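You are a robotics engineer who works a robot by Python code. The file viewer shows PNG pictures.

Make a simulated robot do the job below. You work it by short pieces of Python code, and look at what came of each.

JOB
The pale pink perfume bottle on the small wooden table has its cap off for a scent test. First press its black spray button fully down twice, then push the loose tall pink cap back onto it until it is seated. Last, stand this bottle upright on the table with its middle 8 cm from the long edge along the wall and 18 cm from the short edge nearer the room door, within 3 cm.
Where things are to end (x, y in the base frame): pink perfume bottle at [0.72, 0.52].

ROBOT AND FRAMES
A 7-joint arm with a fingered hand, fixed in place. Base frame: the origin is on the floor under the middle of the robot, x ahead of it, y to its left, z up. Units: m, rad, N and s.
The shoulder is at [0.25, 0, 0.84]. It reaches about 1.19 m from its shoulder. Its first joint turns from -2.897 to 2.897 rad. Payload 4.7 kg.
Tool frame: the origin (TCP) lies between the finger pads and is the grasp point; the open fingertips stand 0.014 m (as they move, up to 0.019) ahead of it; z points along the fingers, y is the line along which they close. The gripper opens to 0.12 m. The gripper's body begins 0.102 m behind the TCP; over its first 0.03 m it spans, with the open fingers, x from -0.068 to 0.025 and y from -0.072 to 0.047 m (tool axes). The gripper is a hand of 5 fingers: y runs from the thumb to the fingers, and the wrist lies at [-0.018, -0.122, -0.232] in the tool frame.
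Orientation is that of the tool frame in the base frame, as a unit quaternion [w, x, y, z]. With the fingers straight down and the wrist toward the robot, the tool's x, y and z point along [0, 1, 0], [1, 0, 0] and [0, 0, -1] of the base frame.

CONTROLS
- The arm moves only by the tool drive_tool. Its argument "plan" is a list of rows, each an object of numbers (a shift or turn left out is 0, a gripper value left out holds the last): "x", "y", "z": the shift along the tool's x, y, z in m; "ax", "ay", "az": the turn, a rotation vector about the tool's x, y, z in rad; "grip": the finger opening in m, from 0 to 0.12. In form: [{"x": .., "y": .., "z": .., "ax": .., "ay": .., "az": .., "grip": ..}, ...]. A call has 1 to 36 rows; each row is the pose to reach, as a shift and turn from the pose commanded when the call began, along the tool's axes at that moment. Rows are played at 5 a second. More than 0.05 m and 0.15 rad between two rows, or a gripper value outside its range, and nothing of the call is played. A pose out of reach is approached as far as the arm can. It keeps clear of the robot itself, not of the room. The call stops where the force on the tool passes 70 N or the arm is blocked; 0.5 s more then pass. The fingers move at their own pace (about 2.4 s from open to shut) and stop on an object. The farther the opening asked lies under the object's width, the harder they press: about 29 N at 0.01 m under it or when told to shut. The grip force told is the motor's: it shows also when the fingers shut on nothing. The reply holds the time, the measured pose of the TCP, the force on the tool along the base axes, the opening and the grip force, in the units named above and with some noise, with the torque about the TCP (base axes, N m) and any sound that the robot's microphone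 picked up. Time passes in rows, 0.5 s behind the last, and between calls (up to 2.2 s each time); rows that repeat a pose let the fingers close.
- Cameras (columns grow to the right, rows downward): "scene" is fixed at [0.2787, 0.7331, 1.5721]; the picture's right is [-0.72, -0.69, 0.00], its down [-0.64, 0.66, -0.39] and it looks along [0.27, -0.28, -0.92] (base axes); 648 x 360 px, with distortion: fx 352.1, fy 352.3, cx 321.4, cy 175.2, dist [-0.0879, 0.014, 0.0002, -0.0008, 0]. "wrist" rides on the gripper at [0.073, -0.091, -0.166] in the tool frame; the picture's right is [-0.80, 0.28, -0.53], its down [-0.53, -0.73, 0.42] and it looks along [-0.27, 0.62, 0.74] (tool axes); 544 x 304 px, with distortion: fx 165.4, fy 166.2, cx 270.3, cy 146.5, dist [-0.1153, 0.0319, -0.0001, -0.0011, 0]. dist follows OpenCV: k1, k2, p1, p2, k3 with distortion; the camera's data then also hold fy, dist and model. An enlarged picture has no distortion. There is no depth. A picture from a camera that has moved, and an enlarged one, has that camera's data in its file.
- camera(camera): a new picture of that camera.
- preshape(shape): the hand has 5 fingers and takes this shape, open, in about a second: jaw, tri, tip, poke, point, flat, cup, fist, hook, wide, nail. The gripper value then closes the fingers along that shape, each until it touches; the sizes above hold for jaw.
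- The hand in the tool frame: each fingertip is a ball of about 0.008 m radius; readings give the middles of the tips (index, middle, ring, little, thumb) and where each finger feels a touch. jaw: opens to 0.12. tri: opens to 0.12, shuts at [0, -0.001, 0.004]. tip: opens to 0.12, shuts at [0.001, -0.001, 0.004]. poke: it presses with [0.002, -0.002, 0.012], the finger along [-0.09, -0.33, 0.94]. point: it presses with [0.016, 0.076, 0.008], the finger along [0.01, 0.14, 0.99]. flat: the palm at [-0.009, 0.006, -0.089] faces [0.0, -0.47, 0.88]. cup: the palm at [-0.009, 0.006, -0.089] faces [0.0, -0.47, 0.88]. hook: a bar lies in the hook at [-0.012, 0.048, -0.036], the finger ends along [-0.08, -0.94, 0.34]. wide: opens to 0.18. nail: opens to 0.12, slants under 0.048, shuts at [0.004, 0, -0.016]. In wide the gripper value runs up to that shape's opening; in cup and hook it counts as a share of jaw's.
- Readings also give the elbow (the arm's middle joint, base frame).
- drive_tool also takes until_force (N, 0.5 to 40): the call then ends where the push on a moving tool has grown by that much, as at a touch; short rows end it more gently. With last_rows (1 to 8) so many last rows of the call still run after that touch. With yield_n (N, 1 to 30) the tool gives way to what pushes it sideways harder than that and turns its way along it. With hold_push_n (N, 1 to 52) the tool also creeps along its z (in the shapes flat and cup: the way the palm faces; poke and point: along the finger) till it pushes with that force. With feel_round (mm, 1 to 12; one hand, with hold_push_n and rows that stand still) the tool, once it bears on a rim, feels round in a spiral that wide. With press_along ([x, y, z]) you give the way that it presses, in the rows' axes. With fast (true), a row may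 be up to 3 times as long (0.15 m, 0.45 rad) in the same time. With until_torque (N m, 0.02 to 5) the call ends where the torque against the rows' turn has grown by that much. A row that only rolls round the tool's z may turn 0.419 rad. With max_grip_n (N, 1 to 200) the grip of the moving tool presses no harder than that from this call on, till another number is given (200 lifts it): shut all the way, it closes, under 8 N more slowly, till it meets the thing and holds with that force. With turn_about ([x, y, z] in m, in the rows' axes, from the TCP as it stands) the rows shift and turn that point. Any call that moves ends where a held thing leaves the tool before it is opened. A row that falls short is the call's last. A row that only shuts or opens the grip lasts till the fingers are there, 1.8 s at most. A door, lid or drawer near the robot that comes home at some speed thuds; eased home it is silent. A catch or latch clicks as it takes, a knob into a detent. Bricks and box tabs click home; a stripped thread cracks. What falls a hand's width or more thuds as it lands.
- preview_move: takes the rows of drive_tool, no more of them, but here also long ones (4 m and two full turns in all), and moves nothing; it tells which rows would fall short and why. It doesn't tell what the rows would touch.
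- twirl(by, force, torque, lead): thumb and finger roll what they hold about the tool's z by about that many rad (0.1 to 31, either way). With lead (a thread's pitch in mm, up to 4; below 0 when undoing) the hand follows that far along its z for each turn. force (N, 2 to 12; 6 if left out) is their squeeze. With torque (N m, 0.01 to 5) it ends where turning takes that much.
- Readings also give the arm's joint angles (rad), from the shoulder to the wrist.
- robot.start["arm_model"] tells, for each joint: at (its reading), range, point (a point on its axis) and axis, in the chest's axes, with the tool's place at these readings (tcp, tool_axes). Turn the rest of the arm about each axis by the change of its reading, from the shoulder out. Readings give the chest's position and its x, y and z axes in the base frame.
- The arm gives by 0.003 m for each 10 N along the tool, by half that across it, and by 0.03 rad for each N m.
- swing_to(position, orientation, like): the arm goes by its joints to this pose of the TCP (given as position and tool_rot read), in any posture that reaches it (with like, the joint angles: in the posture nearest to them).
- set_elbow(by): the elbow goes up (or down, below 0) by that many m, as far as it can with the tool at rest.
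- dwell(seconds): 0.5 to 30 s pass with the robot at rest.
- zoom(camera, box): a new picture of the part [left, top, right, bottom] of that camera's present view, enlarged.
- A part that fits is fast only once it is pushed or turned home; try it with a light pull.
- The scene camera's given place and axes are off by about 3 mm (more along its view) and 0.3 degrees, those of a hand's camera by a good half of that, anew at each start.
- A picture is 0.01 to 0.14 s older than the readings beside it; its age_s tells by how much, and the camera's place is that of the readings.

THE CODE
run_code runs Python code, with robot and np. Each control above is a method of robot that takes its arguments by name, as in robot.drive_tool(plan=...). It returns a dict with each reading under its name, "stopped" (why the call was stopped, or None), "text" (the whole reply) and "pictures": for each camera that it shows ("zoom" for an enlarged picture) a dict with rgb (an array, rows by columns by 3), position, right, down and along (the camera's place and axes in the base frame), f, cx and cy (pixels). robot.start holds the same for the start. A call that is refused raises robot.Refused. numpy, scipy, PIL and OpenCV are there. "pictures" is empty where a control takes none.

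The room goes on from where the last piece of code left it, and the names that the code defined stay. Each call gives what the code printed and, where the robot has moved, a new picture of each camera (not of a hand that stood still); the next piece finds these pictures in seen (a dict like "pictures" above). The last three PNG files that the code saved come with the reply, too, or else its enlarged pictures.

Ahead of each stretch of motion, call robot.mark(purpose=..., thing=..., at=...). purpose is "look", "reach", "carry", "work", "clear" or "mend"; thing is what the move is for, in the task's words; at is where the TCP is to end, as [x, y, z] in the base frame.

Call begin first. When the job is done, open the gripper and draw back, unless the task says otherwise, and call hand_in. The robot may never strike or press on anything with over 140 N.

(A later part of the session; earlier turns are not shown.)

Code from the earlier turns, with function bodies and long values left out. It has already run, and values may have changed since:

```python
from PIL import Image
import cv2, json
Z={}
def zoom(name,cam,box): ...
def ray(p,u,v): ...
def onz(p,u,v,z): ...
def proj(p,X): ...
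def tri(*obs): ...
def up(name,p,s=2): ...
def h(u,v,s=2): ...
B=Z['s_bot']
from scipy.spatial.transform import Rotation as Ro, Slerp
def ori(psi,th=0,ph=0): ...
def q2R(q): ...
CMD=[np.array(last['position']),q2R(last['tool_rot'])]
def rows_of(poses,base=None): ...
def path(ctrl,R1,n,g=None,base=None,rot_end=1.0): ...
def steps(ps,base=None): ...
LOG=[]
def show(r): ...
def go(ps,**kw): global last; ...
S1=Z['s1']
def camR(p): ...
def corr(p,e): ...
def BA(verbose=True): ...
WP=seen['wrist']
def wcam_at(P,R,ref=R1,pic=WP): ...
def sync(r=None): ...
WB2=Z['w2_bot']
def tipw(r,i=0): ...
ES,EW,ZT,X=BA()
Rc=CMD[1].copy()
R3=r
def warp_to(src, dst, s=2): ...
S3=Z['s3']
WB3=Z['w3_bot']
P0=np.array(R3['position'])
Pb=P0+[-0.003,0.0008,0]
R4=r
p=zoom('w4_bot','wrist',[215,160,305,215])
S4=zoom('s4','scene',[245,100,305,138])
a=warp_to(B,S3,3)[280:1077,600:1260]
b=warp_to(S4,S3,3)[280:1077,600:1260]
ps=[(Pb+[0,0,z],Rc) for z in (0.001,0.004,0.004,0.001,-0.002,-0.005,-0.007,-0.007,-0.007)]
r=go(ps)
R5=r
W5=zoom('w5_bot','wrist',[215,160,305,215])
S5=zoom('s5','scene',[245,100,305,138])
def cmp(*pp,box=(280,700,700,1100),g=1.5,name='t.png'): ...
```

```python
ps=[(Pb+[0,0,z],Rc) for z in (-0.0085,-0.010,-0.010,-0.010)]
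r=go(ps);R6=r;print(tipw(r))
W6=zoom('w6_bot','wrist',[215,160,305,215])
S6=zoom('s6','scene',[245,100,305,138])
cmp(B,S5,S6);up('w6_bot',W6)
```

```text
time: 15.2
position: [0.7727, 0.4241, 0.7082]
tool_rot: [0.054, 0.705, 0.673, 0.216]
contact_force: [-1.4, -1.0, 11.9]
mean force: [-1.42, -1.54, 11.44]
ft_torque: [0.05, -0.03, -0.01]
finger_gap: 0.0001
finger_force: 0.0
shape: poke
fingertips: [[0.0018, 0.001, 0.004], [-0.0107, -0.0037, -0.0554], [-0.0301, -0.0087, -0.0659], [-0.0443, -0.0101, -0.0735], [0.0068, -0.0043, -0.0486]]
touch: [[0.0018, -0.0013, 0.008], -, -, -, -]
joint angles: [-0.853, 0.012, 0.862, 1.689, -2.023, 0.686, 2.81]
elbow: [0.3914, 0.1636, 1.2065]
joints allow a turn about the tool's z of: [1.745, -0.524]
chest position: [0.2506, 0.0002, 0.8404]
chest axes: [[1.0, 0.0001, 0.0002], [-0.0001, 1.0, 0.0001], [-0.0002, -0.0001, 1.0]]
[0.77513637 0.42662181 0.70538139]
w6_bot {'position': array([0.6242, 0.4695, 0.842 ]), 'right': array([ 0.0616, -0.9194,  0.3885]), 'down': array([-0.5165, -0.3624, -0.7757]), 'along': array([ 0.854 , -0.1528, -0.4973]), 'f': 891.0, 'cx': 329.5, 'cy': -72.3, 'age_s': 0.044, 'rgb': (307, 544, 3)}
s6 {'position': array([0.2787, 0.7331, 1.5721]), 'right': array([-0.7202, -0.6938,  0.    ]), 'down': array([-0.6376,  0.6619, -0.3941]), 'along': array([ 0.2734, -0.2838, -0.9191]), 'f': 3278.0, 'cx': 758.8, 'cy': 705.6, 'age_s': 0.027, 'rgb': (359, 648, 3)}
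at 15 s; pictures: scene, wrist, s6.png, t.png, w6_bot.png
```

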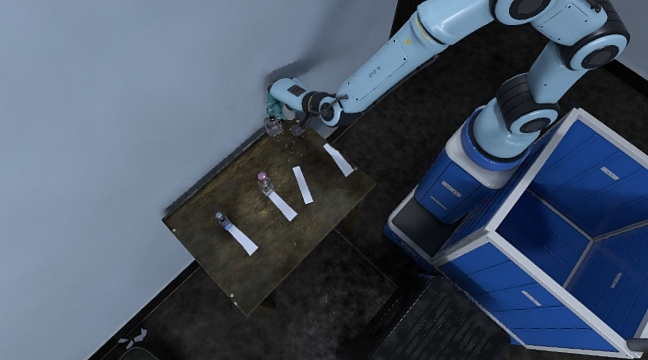

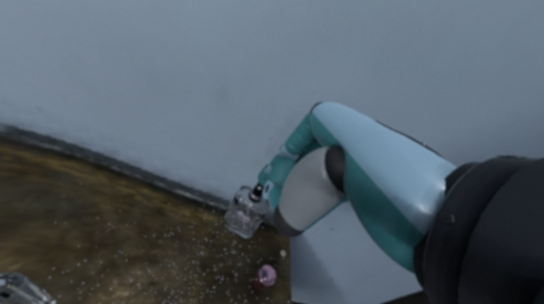

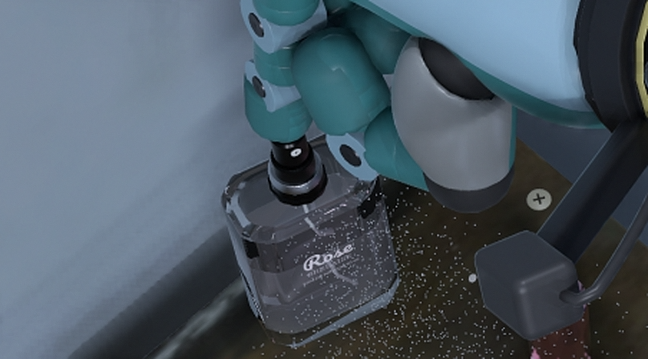

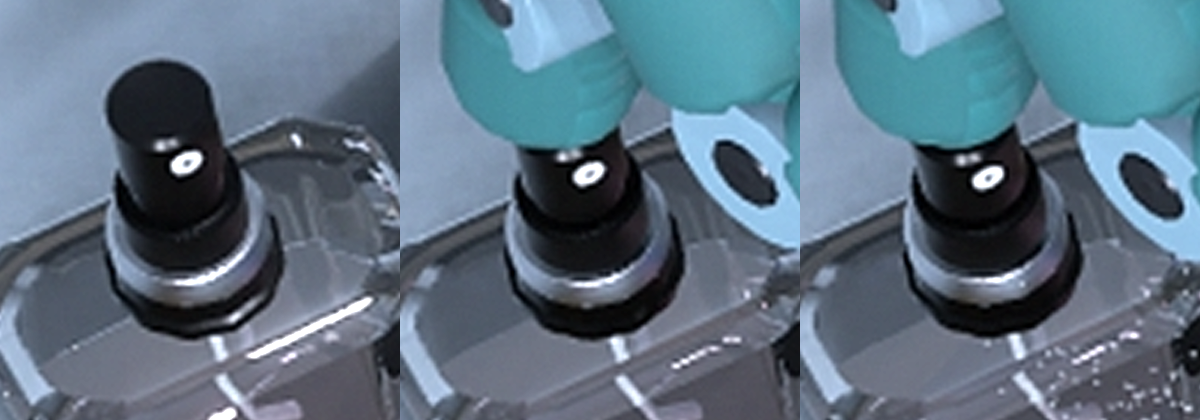

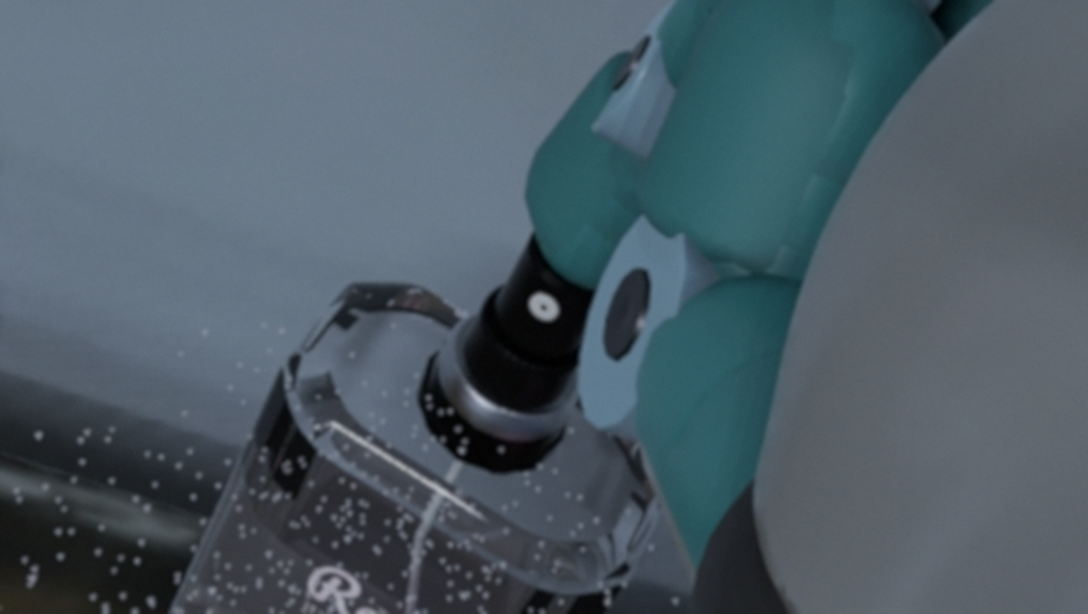

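```python
print([ (r['time'],list(r['pictures'].keys())) for r in LOG])
ims=[];ims2=[]
for r in (R3,R4,R5,R6):
    if 'scene' in r['pictures']:
        ims.append(cv2.resize(r['pictures']['scene']['rgb'][105:235,235:335],None,fx=4,fy=4,interpolation=cv2.INTER_CUBIC))
        ims2.append(cv2.resize(r['pictures']['wrist']['rgb'][150:304,0:300],None,fx=2.6,fy=2.6,interpolation=cv2.INTER_CUBIC))
Image.fromarray(np.clip(np.hstack(ims)*1.5,0,255).astype('uint8')).save('t.png')
Image.fromarray(np.clip(np.vstack([np.hstack(ims2[:2]),np.hstack(ims2[2:])])*1.5,0,255).astype('uint8')).save('t2.png')
p=zoom('s6w','scene',[220,110,360,230]);up('s6w',p)
```

```text
[(5.8, []), (7.5, []), (9.3, []), (12.4, []), (14.3, []), (15.2, [])]
Traceback (most recent call last):
  File "code20", line 8, in <module>
    Image.fromarray(np.clip(np.hstack(ims)*1.5,0,255).astype('uint8')).save('t.png')
                            ~~~~~~~~~^^^^^
ValueError: need at least one array to concatenate
at 15 s; pictures: none, as the robot has not moved
```

```python
import os
print(sorted(os.listdir('.')))
p=zoom('s6w','scene',[220,110,360,230]);up('s6w',p)
```

```text
['.link', '.mark', '.new', '.shown', 'now.json', 'pics', 'printed.txt', 's1.png', 's1b.png', 's2.png', 's3.png', 's4.png', 's5.png', 's6.png', 's_all.png', 's_bot.png', 's_hand.png', 's_wl.png', 's_wr.png', 't.png', 'w1_bot.png', 'w1_cap.png', 'w2_bot.png', 'w2_cap.png', 'w3_bot.png', 'w4_bot.png', 'w5_bot.png', 'w6_bot.png', 'w_all.png', 'w_wl.png', 'z_a.png', 'z_all.png', 'z_b.png']
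s6w {'position': array([0.2787, 0.7331, 1.5721]), 'right': array([-0.7202, -0.6938,  0.    ]), 'down': array([-0.6376,  0.6619, -0.3941]), 'along': array([ 0.2734, -0.2838, -0.9191]), 'f': 1044.3, 'cx': 418.2, 'cy': 195.2, 'age_s': 0.027, 'rgb': (359, 648, 3)}
at 15 s; pictures: s6w.png
```

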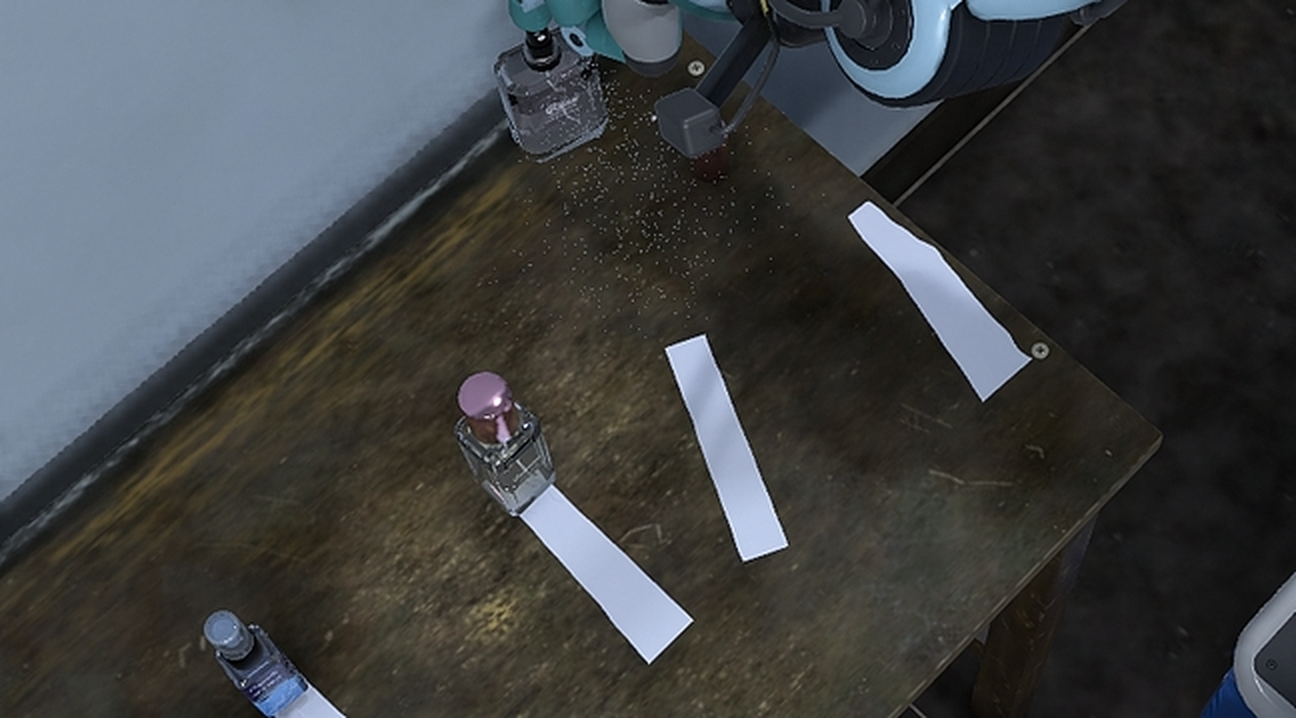

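```python
print(sorted(os.listdir('pics')))
```

```text
['000_scene.json', '000_scene.png', '000_wrist.json', '000_wrist.png', '001_scene.json', '001_scene.png', '001_wrist.json', '001_wrist.png', '002_zoom.json', '002_zoom.png', '003_zoom.json', '003_zoom.png', '004_zoom.json', '004_zoom.png', '005_zoom.json', '005_zoom.png', '006_zoom.json', '006_zoom.png', '007_zoom.json', '007_zoom.png', '008_zoom.json', '008_zoom.png', '009_zoom.json', '009_zoom.png', '010_zoom.json', '010_zoom.png', '012_zoom.json', '012_zoom.png', '013_scene.json', '013_scene.png', '013_wrist.json', '013_wrist.png', '016_scene.json', '016_scene.png', '016_wrist.json', '016_wrist.png', '017_zoom.json', '017_zoom.png', '018_zoom.json', '018_zoom.png', '019_zoom.json', '019_zoom.png', '020_zoom.json', '020_zoom.png', '022_zoom.json', '022_zoom.png', '023_zoom.json', '023_zoom.png', '024_zoom.json', '024_zoom.png', '025_scene.json', '025_scene.png', '025_wrist.json', '025_wrist.png', '027_zoom.json', '027_zoom.png', '028_zoom.json', '028_zoom.png', '029_scene.json', '029_scene.png', '029_wrist.json', '029_wrist.png', '031_zoom.json', '031_zoom.png', '032_zoom.json', '032_zoom.png', '033_scene.json', '033_scene.png', '033_wrist.json', '033_wrist.png', '035_zoom.json', '035_zoom.png', '036_zoom.json', '036_zoom.png', '037_scene.json', '037_scene.png', '037_wrist.json', '037_wrist.png', '039_zoom.json', '039_zoom.png', '040_zoom.json', '040_zoom.png', '041_scene.json', '041_scene.png', '041_wrist.json', '041_wrist.png', '042_zoom.json', '042_zoom.png']
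at 15 s; pictures: none, as the robot has not moved
```

```python
ld=lambda n,c:np.array(Image.open(f'pics/{n}_{c}.png').convert('RGB'))
ns=['029','033','037','041']
ims=[cv2.resize(ld(n,'scene')[105:245,235:345],None,fx=3.6,fy=3.6,interpolation=cv2.INTER_CUBIC) for n in ns]
ims2=[cv2.resize(ld(n,'wrist')[150:304,0:300],None,fx=2.6,fy=2.6,interpolation=cv2.INTER_CUBIC) for n in ns]
Image.fromarray(np.clip(np.hstack(ims)*1.5,0,255).astype('uint8')).save('t.png')
Image.fromarray(np.clip(np.vstack([np.hstack(ims2[:2]),np.hstack(ims2[2:])])*1.5,0,255).astype('uint8')).save('t2.png')
ref=ld('029','scene').astype(float).mean(2)
ds=[]
for n in ns[1:]:
    a=ld(n,'scene').astype(float).mean(2);a*=ref[170:260,220:330].mean()/a[170:260,220:330].mean()
    ds.append(cv2.resize(np.clip((a-ref)[105:275,215:365]*5+40,0,255),None,fx=3.4,fy=3.4,interpolation=cv2.INTER_NEAREST))
Image.fromarray(np.hstack(ds).astype('uint8')).save('t3.png')
```

```text
at 15 s; pictures: t.png, t2.png, t3.png
```

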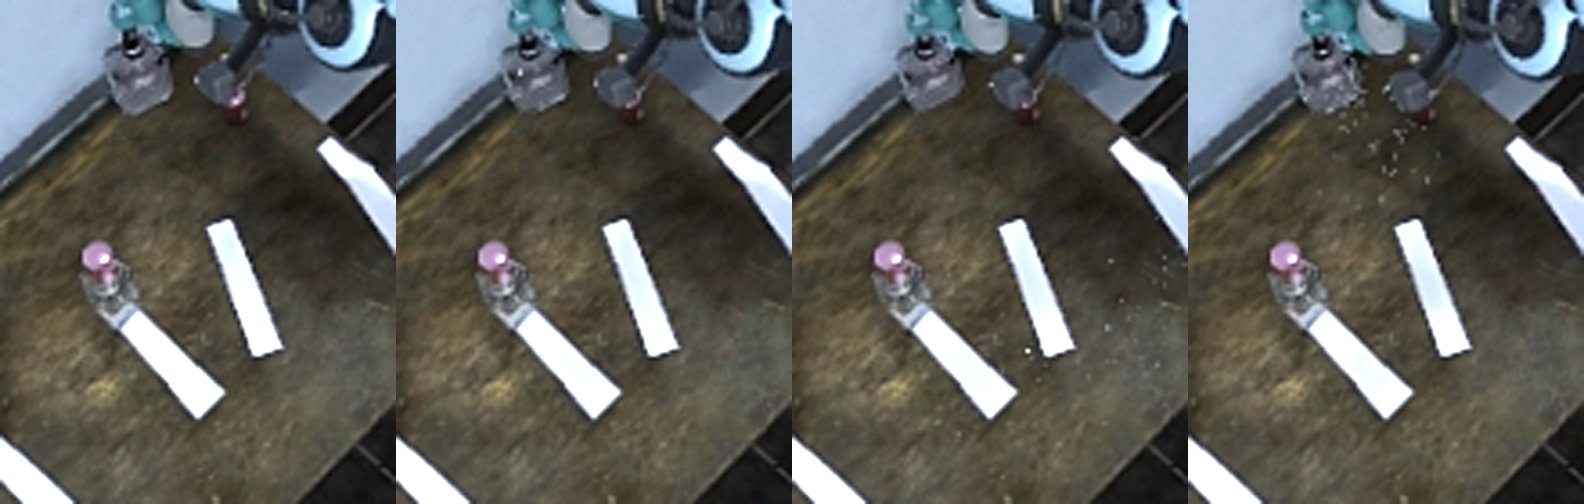

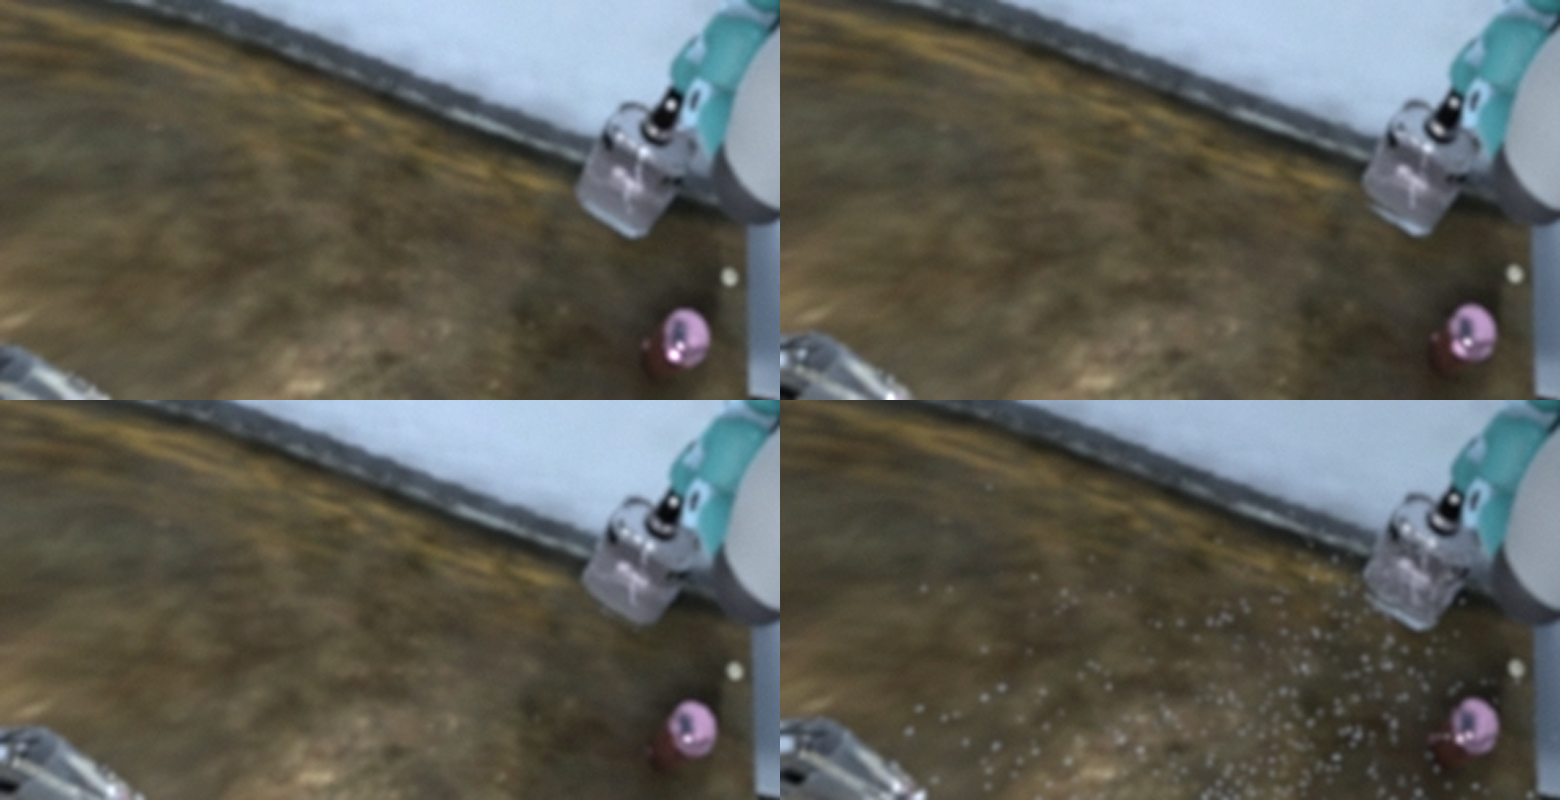

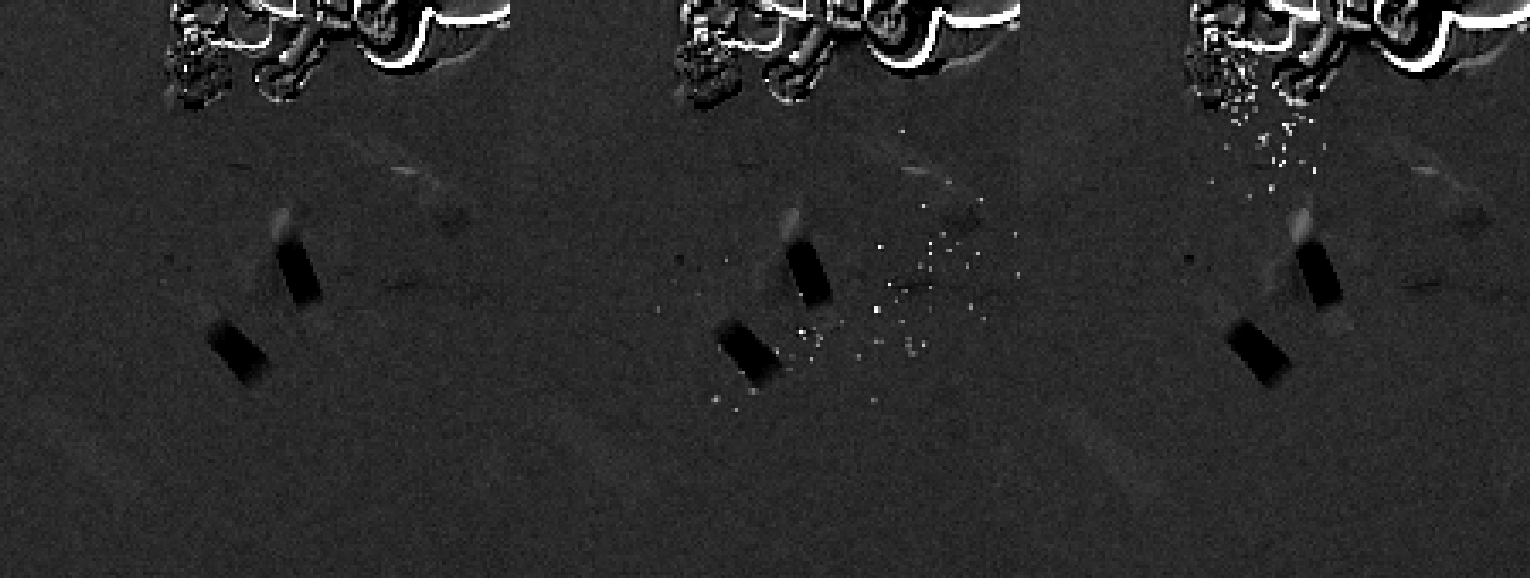

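```python
def track(a,b,box,srch=25,s=4):
    A=cv2.resize(a,None,fx=s,fy=s,interpolation=cv2.INTER_CUBIC);Bb=cv2.resize(b,None,fx=s,fy=s,interpolation=cv2.INTER_CUBIC)
    x0,y0,x1,y1=[int(v*s) for v in box];T=A[y0:y1,x0:x1];m=srch*s
    X0=max(0,x0-m);Y0=max(0,y0-m)
    res=cv2.matchTemplate(Bb[Y0:y1+m,X0:x1+m],T,cv2.TM_CCOEFF_NORMED);_,mx,_,l=cv2.minMaxLoc(res)
    return np.array([l[0]+X0-x0,l[1]+Y0-y0])/s,round(mx,2)
for nm,p in (('4',Z['w4_bot']),('5',W5),('6',W6)):
    n,c1=track(WB3['rgb'],p['rgb'],(253,155,274,176));c,c2=track(WB3['rgb'],p['rgb'],(200,200,268,252))
    print(nm,n,c1,c,c2,'rel',n-c,'mm',np.linalg.norm(n-c)/3.3)
for nm,p in (('4',S4),('5',S5),('6',S6)):
    n,c1=track(S3['rgb'],p['rgb'],(286,139,301,152),8);c,c2=track(S3['rgb'],p['rgb'],(268,165,325,203),8)
    print(nm,n,c1,c,c2,'rel',n-c,'mm',np.linalg.norm(n-c)/1.75)
```

```text
4 [ 8.   -3.75] 1.0 [ 9. -5.] 1.0 rel [-1.    1.25] mm 0.48508516950248853
5 [ 6.25 -7.  ] 1.0 [  9.5  -12.25] 1.0 rel [-3.25  5.25] mm 1.8710740962467378
6 [  8. -12.] 1.0 [ 13.25 -20.75] 0.95 rel [-5.25  8.75] mm 3.092171459387659
4 [1.75 2.5 ] 0.99 [1.25 1.5 ] 0.99 rel [0.5 1. ] mm 0.6388765649999399
5 [2.5  5.75] 0.99 [1.5 2. ] 0.98 rel [1.   3.75] mm 2.217739242322861
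6 [2.25 7.  ] 0.99 [0.5  1.25] 0.98 rel [1.75 5.75] mm 3.4345186514775166
at 15 s; pictures: none, as the robot has not moved
```

```python
ps=[(Pb+[-0.0005,0.0003,z],Rc) for z in (-0.0115,-0.013,-0.013,-0.013)]
r=go(ps);R7=r;print(tipw(r))
W7=zoom('w7_bot','wrist',[215,160,305,215])
S7=zoom('s7','scene',[245,100,305,138])
def travel(Wp,Sp):
    n,c1=track(WB3['rgb'],Wp['rgb'],(253,155,274,176),35);c,c2=track(WB3['rgb'],Wp['rgb'],(200,200,268,252),35)
    print(n,c1,c,c2,'rel',n-c,'mm',np.linalg.norm(n-c)/3.3)
    n,c1=track(S3['rgb'],Sp['rgb'],(286,139,301,152),12);c,c2=track(S3['rgb'],Sp['rgb'],(268,165,325,203),8)
    print(n,c1,c,c2,'rel',n-c,'mm',np.linalg.norm(n-c)/1.75)
travel(W7,S7);cmp(S5,S6,S7);up('w7_bot',W7)
```

```text
time: 16.6
position: [0.7734, 0.4258, 0.7089]
tool_rot: [0.054, 0.705, 0.673, 0.217]
contact_force: [-0.3, -1.0, 14.5]
mean force: [-1.12, -1.24, 14.8]
ft_torque: [0.07, -0.02, 0.0]
finger_gap: 0.0001
finger_force: 0.0
shape: poke
fingertips: [[0.0031, 0.0005, 0.0041], [-0.0107, -0.0037, -0.0554], [-0.0301, -0.0087, -0.0659], [-0.0443, -0.0101, -0.0735], [0.0068, -0.0043, -0.0486]]
touch: [[0.001, -0.0016, 0.0078], -, -, -, -]
joint angles: [-0.855, 0.012, 0.866, 1.686, -2.026, 0.689, 2.813]
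elbow: [0.3914, 0.1636, 1.2065]
joints allow a turn about the tool's z of: [1.745, -0.524]
chest position: [0.2506, 0.0001, 0.8404]
chest axes: [[1.0, 0.0, 0.0003], [0.0, 1.0, 0.0002], [-0.0003, -0.0002, 1.0]]
[0.77541507 0.42965572 0.70611739]
w7_bot {'position': array([0.6237, 0.4695, 0.8403]), 'right': array([ 0.0582, -0.9197,  0.3884]), 'down': array([-0.5162, -0.3606, -0.7769]), 'along': array([ 0.8545, -0.1553, -0.4957]), 'f': 891.0, 'cx': 329.5, 'cy': -72.3, 'age_s': 0.044, 'rgb': (307, 544, 3)}
s7 {'position': array([0.2787, 0.7331, 1.5721]), 'right': array([-0.7202, -0.6938,  0.    ]), 'down': array([-0.6376,  0.6619, -0.3941]), 'along': array([ 0.2734, -0.2838, -0.9191]), 'f': 3278.0, 'cx': 758.8, 'cy': 705.6, 'age_s': 0.027, 'rgb': (359, 648, 3)}
[  9.75 -12.5 ] 1.0 [ 16. -23.] 1.0 rel [-6.25 10.5 ] mm 3.702833154499981
[2.5  8.75] 0.99 [0.5  1.25] 0.99 rel [2.  7.5] mm 4.435478484645722
at 17 s; pictures: scene, wrist, s7.png, t.png, w7_bot.png
```

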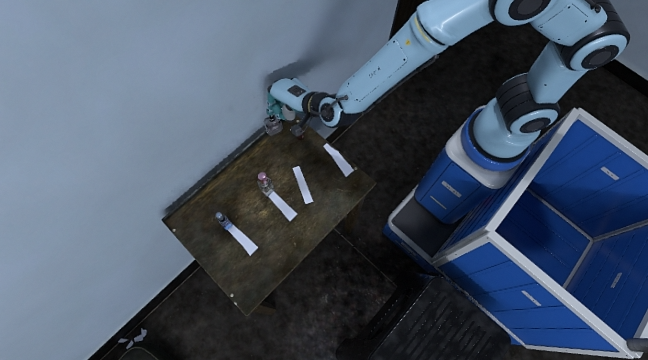

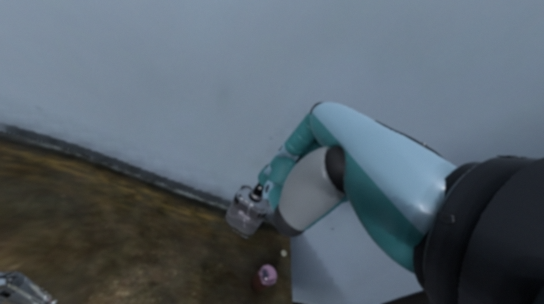

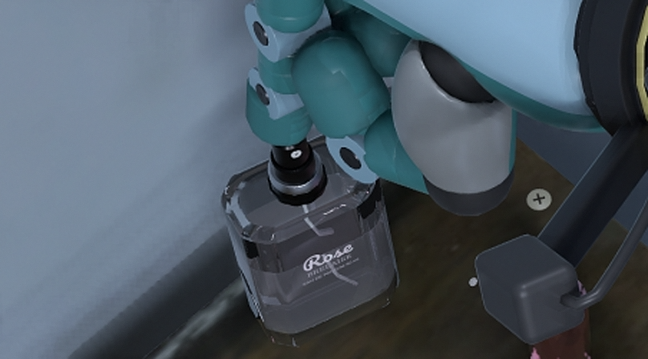

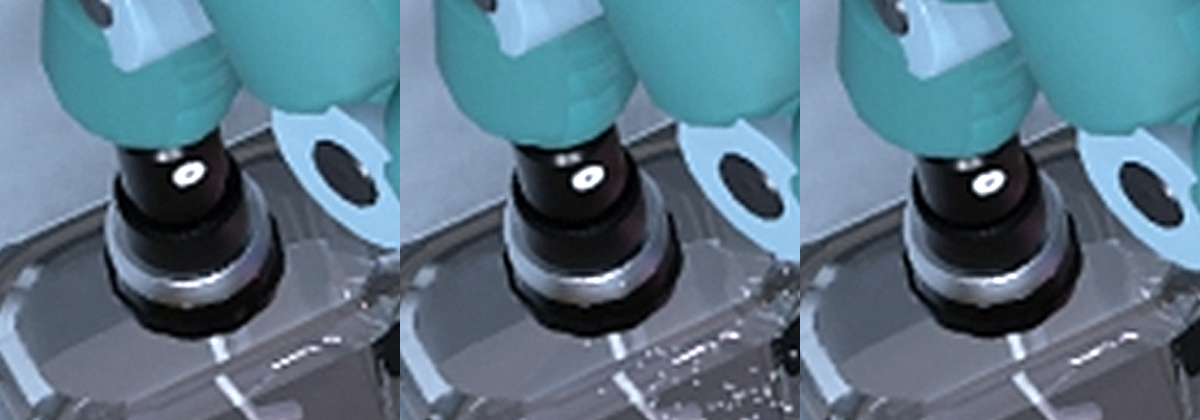

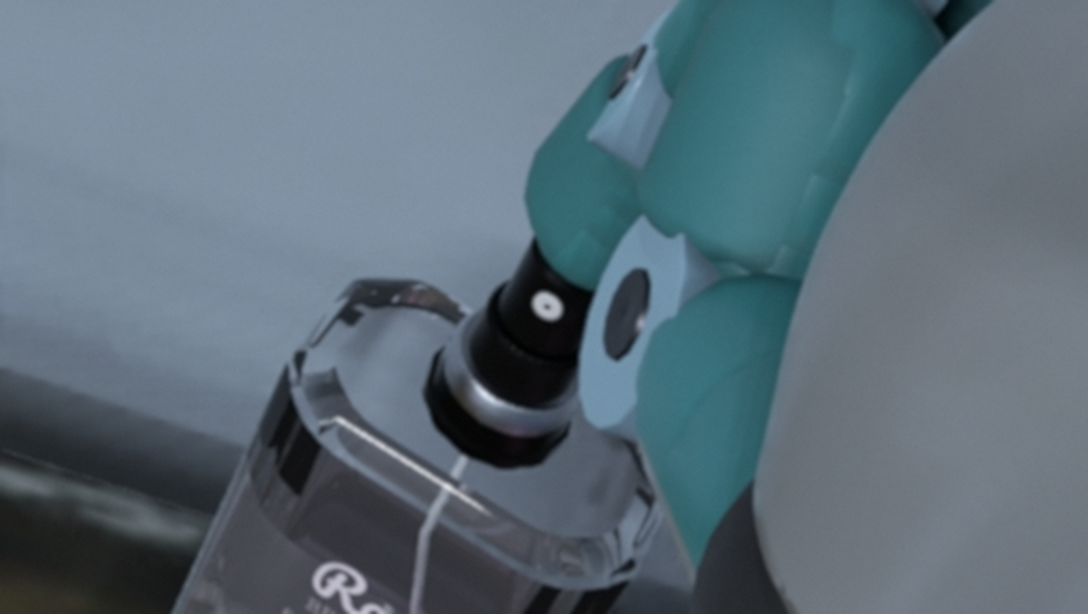

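```python
WS=zoom('w7_wall','wrist',[200,110,300,166]);
def contrast(a,s=2):
    g=cv2.GaussianBlur(a.astype(float).mean(2),(0,0),1.0);g=g-cv2.GaussianBlur(g,(0,0),25)
    return cv2.resize(np.clip(g*14+128,0,255).astype('uint8'),None,fx=s,fy=s,interpolation=cv2.INTER_CUBIC)
Image.fromarray(contrast(WS['rgb'])).save('w7_wall.png')
Image.fromarray(contrast(WP['rgb'][110:200,170:300],8)).save('t.png')
SW=zoom('s7_wall','scene',[200,60,290,120]);Image.fromarray(contrast(SW['rgb'])).save('s7_wall.png')
for xw in (0.82,0.83,0.84,0.85):
    o,d=ray(corr(S1,ES),*h(289,208));Y=o+d*(xw-o[0])/d[0];print(xw,Y.round(4),(proj(WS,Y)[0]*2+.5).round(),((proj(WP,Y)[0]-[170,110]+.5)*8).round())
```

```text
w7_wall {'position': array([0.6237, 0.4695, 0.8403]), 'right': array([ 0.0582, -0.9197,  0.3884]), 'down': array([-0.5162, -0.3606, -0.7769]), 'along': array([ 0.8545, -0.1553, -0.4957]), 'f': 882.1, 'cx': 384.0, 'cy': 200.1, 'age_s': 0.044, 'rgb': (307, 544, 3)}
s7_wall {'position': array([0.2787, 0.7331, 1.5721]), 'right': array([-0.7202, -0.6938,  0.    ]), 'down': array([-0.6376,  0.6619, -0.3941]), 'along': array([ 0.2734, -0.2838, -0.9191]), 'f': 2036.0, 'cx': 772.6, 'cy': 678.9, 'age_s': 0.027, 'rgb': (359, 648, 3)}
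0.82 [0.82   0.4401 0.7498] [795. 235.] [699. 411.]
0.83 [0.83   0.4347 0.7346] [791. 311.] [704. 445.]
0.84 [0.84   0.4293 0.7195] [787. 378.] [708. 474.]
0.85 [0.85   0.4238 0.7043] [784. 436.] [712. 500.]
at 17 s; pictures: w7_wall.png, t.png, s7_wall.png
```

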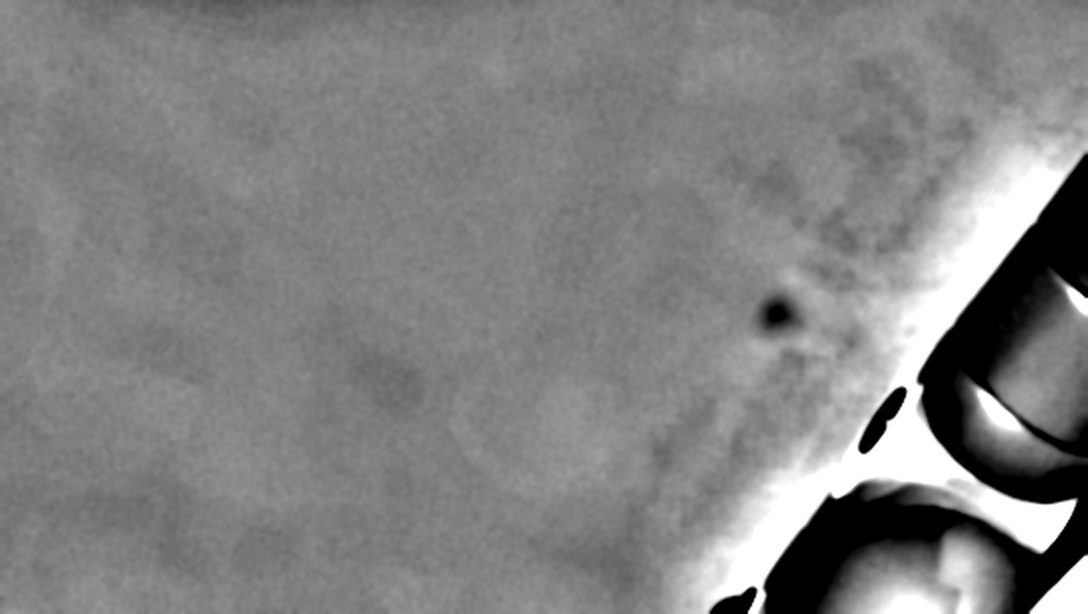

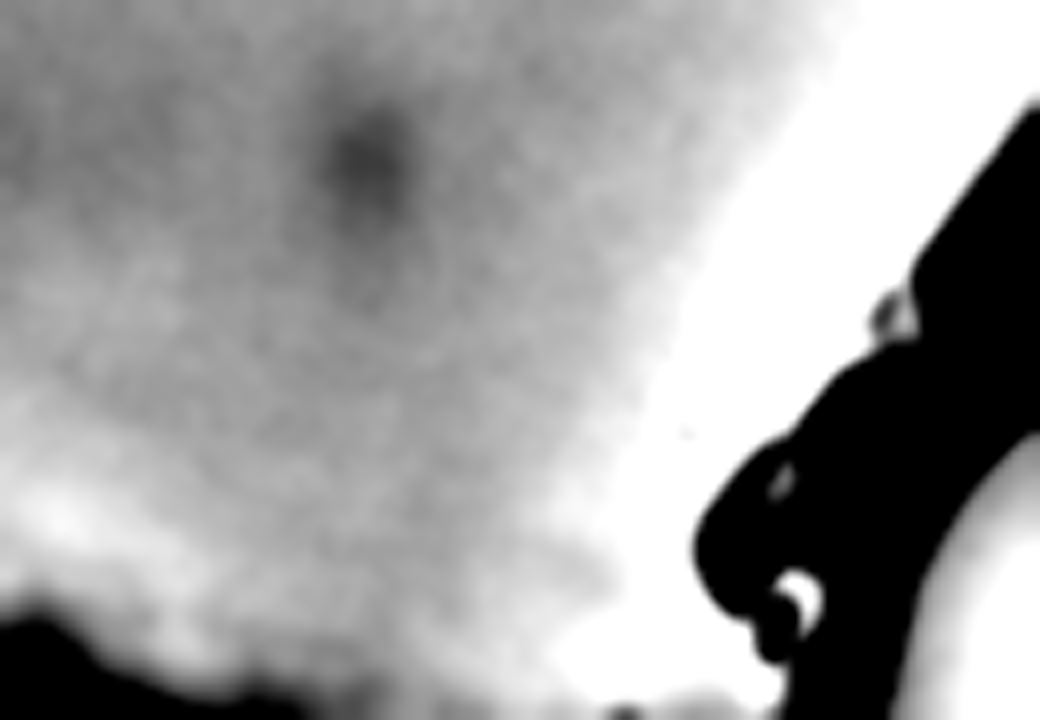

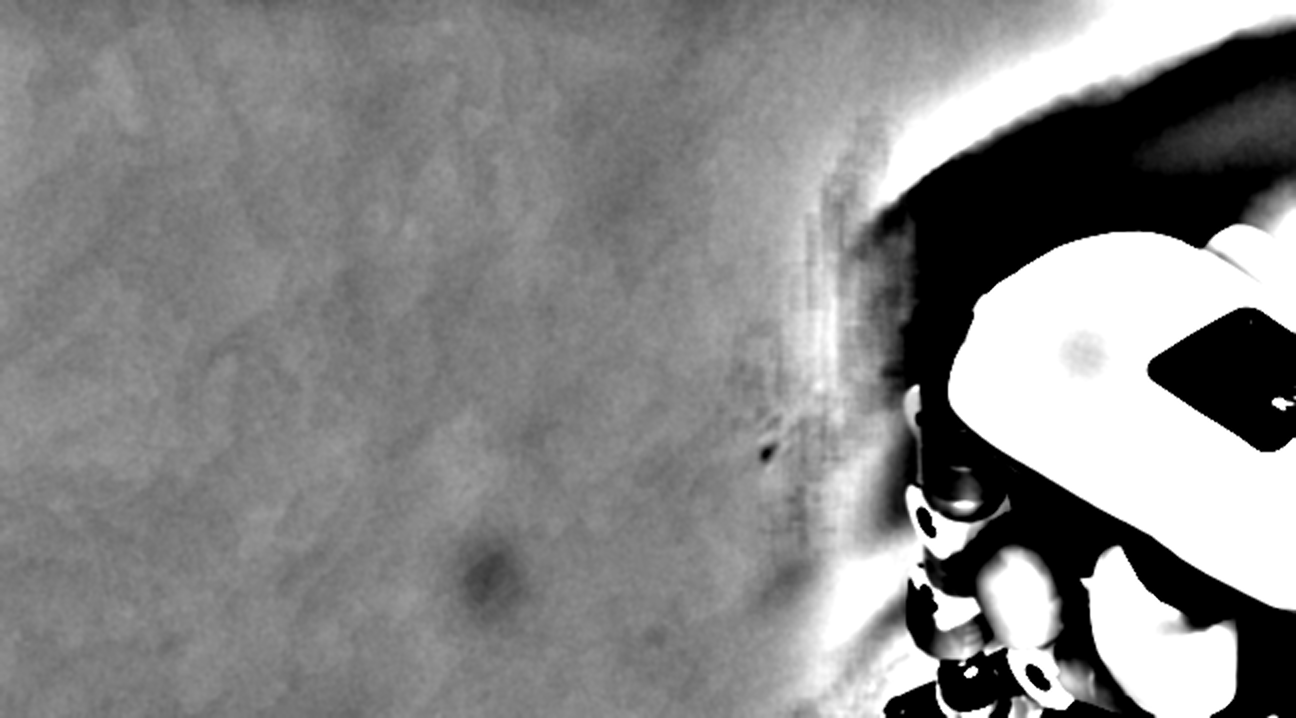

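```python
Rg=ori(-64,3,0)
hov=np.array([0.699,0.389,0.705])
up1=[(Pb+[-0.0005,0.0003,z],Rc) for z in (-0.008,-0.001,0.007)]
b=(up1[-1][0],Rc)
ps=up1+path([b[0]+[-0.01,0,0.035],hov+[0,0,0.05],hov],Rg,14,base=b)
print(steps(ps))
HP=np.array([[x,y,z] for x in(-.069,.028) for y in(-.079,.049) for z in(-.05,-.154)]+[[0.095,-0.091,-0.166],[0.015,0.01,0.005]])
def wallx(ps,pts=HP): return np.array([ (p[0]+pts@p[1].T)[:,0].max() for p in ps]).round(3)
print(wallx(ps))
pv=robot.preview_move(plan=rows_of(ps))['text'];print(pv)
if 'every row is in reach' in pv and wallx(ps).max()<0.822:
    robot.mark(purpose='reach',thing='tall pink cap',at=[0.699,0.389,0.625])
    r=go(ps);print('offset',np.array(r['position'])-CMD[0],Ro.from_matrix(CMD[1].T@q2R(r['tool_rot'])).as_rotvec())
    r=robot.preshape(shape='tri');last=r;R8=r;print(r['text'])
```

```text
(np.float64(0.012281118588483976), 0.12096714940174148)
[0.799 0.799 0.799 0.799 0.799 0.798 0.795 0.79  0.783 0.774 0.765 0.757
 0.751 0.747 0.744 0.743 0.743]
every row is in reach
fingertips at the last pose, as now bent (base frame): [[0.702, 0.39, 0.7], [0.685, 0.387, 0.759], [0.665, 0.383, 0.768], [0.651, 0.377, 0.775], [0.701, 0.395, 0.753]]
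time: 20.5
position: [0.6991, 0.3897, 0.7033]
tool_rot: [-0.007, 0.974, 0.224, 0.028]
contact_force: [-0.8, 0.4, -0.6]
ft_torque: [-0.01, 0.02, -0.01]
finger_gap: 0.0001
finger_force: 0.1
shape: poke
fingertips: [[0.0031, 0.0001, 0.0046], [-0.0107, -0.0037, -0.0554], [-0.0301, -0.0087, -0.0659], [-0.0443, -0.0101, -0.0735], [0.0068, -0.0043, -0.0486]]
joint angles: [-0.923, 0.29, 0.515, 1.555, -0.651, 1.157, 2.445]
elbow: [0.4141, 0.2193, 1.211]
joints allow a turn about the tool's z of: [1.047, -4.363]
chest position: [0.2509, 0.0003, 0.8403]
chest axes: [[1.0, 0.0, -0.0001], [0.0, 1.0, -0.0001], [0.0001, 0.0001, 1.0]]
offset [ 0.0001  0.0007 -0.0017] [0.00099957 0.0053713  0.00171389]
time: 21.4
position: [0.6993, 0.3895, 0.7031]
tool_rot: [-0.006, 0.974, 0.223, 0.027]
contact_force: [0.3, -0.4, 0.0]
ft_torque: [0.01, -0.04, -0.03]
finger_gap: 0.1122
finger_force: 0.1
shape: tri
fingertips: [[0.0066, 0.065, 0.0053], [-0.0099, 0.0626, 0.0046], [-0.0301, -0.0087, -0.0659], [-0.0443, -0.0101, -0.0735], [-0.0001, -0.0662, 0.0032]]
joint angles: [-0.923, 0.29, 0.515, 1.555, -0.651, 1.157, 2.445]
elbow: [0.4141, 0.2193, 1.211]
chest position: [0.2509, 0.0003, 0.8403]
chest axes: [[1.0, 0.0, -0.0001], [0.0, 1.0, -0.0001], [0.0001, 0.0001, 1.0]]
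at 21 s; pictures: scene, wrist
```

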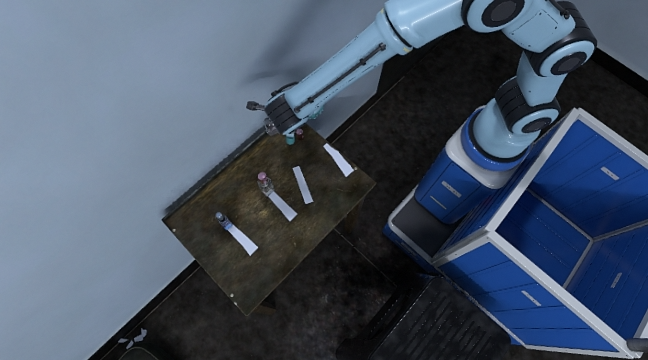

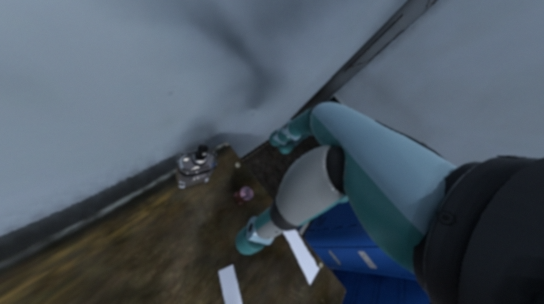

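```python
fs=sorted(f for f in os.listdir('pics') if f.endswith('scene.png'));print(fs)
def diffimg(n,refn='029',box=(80,330,170,420),k=2.0):
    ref=ld(refn,'scene').astype(float).mean(2);a=ld(n,'scene').astype(float).mean(2);a*=ref[170:260,220:330].mean()/a[170:260,220:330].mean()
    d=a-ref;d=d-cv2.medianBlur(d.astype('float32'),5)
    return cv2.resize(np.clip(d[box[0]:box[1],box[2]:box[3]]*8+30,0,255),None,fx=k,fy=k,interpolation=cv2.INTER_NEAREST)
n7=fs[-2][:3];print(n7)
Image.fromarray(np.vstack([np.hstack([diffimg('033'),diffimg('037')]),np.hstack([diffimg('041'),diffimg(n7)])]).astype('uint8')).save('t3.png')
ims=[cv2.resize(ld(f[:3],'scene')[135:230,262:360],None,fx=4,fy=4,interpolation=cv2.INTER_CUBIC) for f in [fs[0]]+fs[-7:]]
ims=[np.clip((i.astype(float)-150)*3,0,255) for i in ims]
Image.fromarray(np.vstack([np.hstack(ims[:4]),np.hstack(ims[4:])]).astype('uint8')).save('t.png')
p=zoom('s8w','scene',[220,110,360,230]);up('s8w',p)
```

```text
['000_scene.png', '001_scene.png', '013_scene.png', '016_scene.png', '025_scene.png', '029_scene.png', '033_scene.png', '037_scene.png', '041_scene.png', '046_scene.png', '052_scene.png']
046
s8w {'position': array([0.2787, 0.7331, 1.5721]), 'right': array([-0.7202, -0.6938,  0.    ]), 'down': array([-0.6376,  0.6619, -0.3941]), 'along': array([ 0.2734, -0.2838, -0.9191]), 'f': 1044.3, 'cx': 418.2, 'cy': 195.2, 'age_s': 0.021, 'rgb': (359, 648, 3)}
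at 22 s; pictures: t3.png, t.png, s8w.png
```

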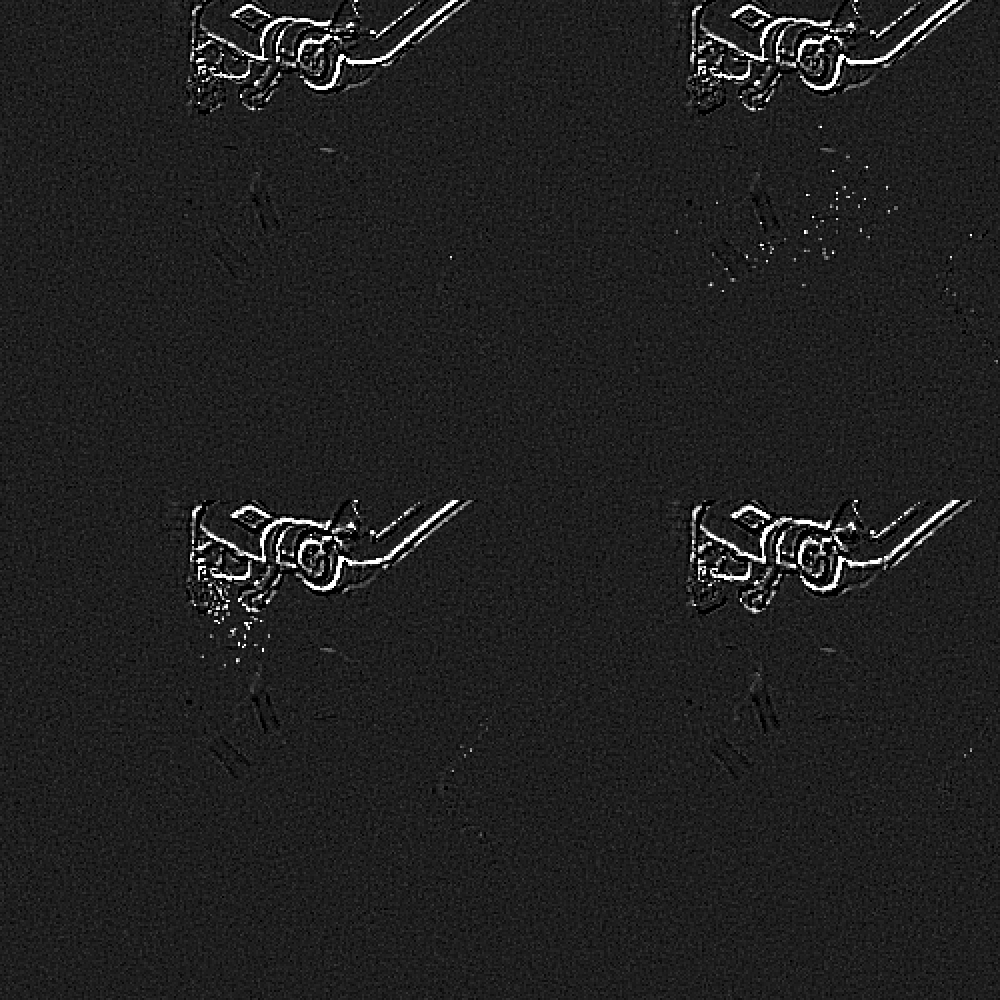

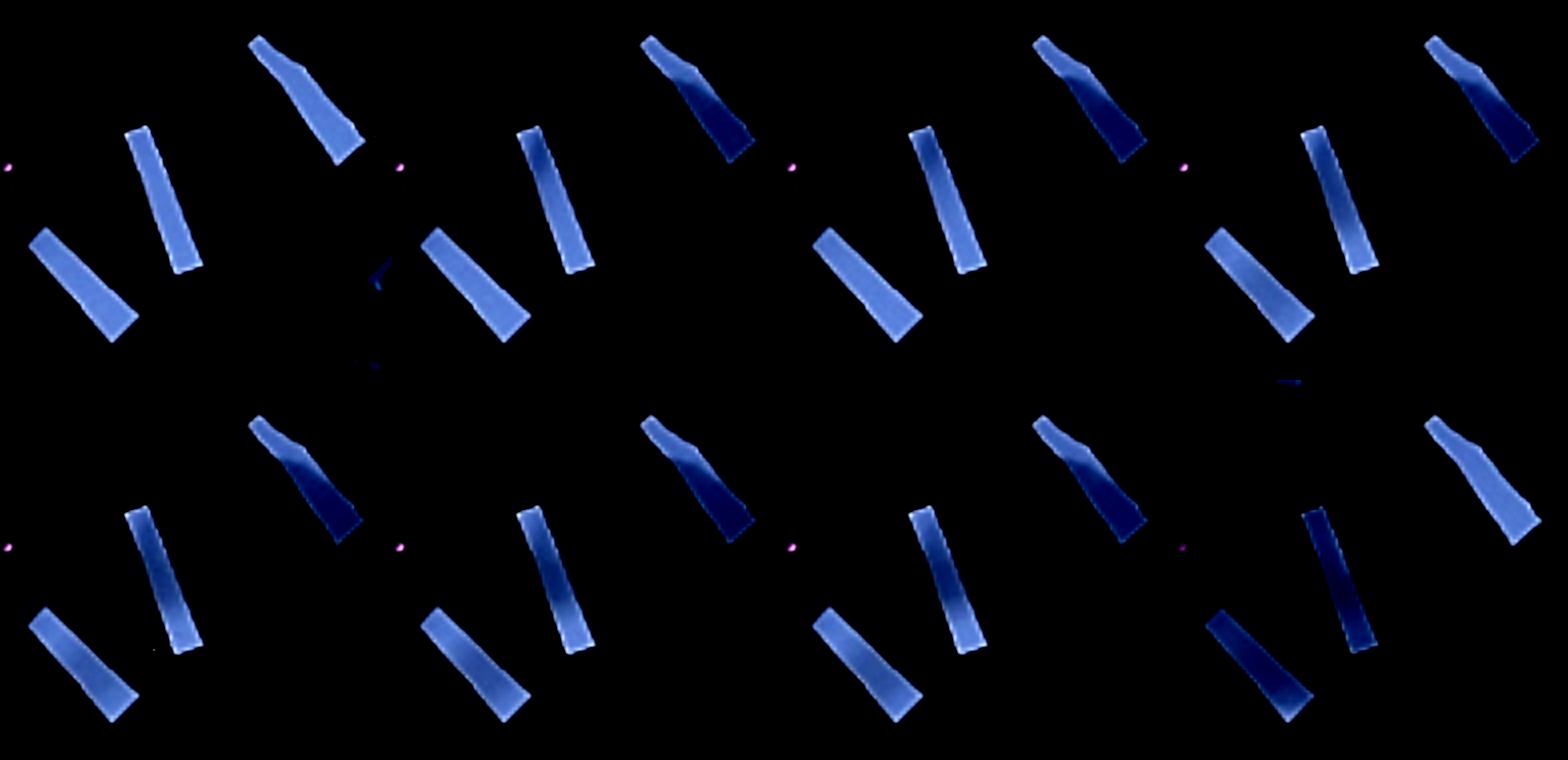

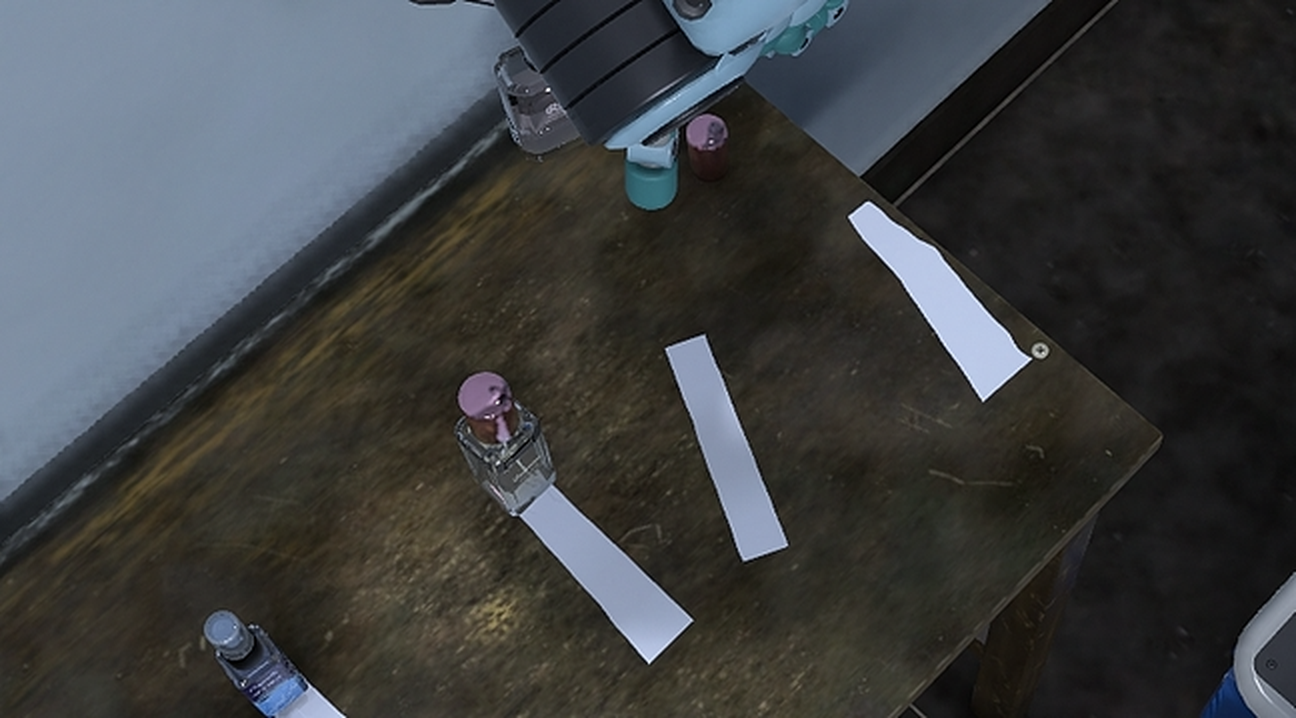

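```python
WB8=zoom('w8_bot','wrist',[155,138,245,189]);up('w8_bot',WB8)
WC8=zoom('w8_cap','wrist',[200,155,290,206]);up('w8_cap',WC8)
WS8=zoom('w8_str','wrist',[200,215,345,300]);up('w8_str',WS8)
```

```text
w8_bot {'position': array([0.7149, 0.4997, 0.8736]), 'right': array([-0.6255, -0.6157,  0.4792]), 'down': array([-0.7772,  0.4389, -0.4508]), 'along': array([ 0.0673, -0.6544, -0.7532]), 'f': 927.9, 'cx': 685.9, 'cy': 52.5, 'age_s': 0.038, 'rgb': (307, 544, 3)}
w8_cap {'position': array([0.7149, 0.4997, 0.8736]), 'right': array([-0.6255, -0.6157,  0.4792]), 'down': array([-0.7772,  0.4389, -0.4508]), 'along': array([ 0.0673, -0.6544, -0.7532]), 'f': 961.4, 'cx': 425.2, 'cy': -49.4, 'age_s': 0.038, 'rgb': (307, 544, 3)}
w8_str {'position': array([0.7149, 0.4997, 0.8736]), 'right': array([-0.6255, -0.6157,  0.4792]), 'down': array([-0.7772,  0.4389, -0.4508]), 'along': array([ 0.0673, -0.6544, -0.7532]), 'f': 509.8, 'cx': 263.0, 'cy': -214.5, 'age_s': 0.038, 'rgb': (307, 544, 3)}
at 22 s; pictures: w8_bot.png, w8_cap.png, w8_str.png
```

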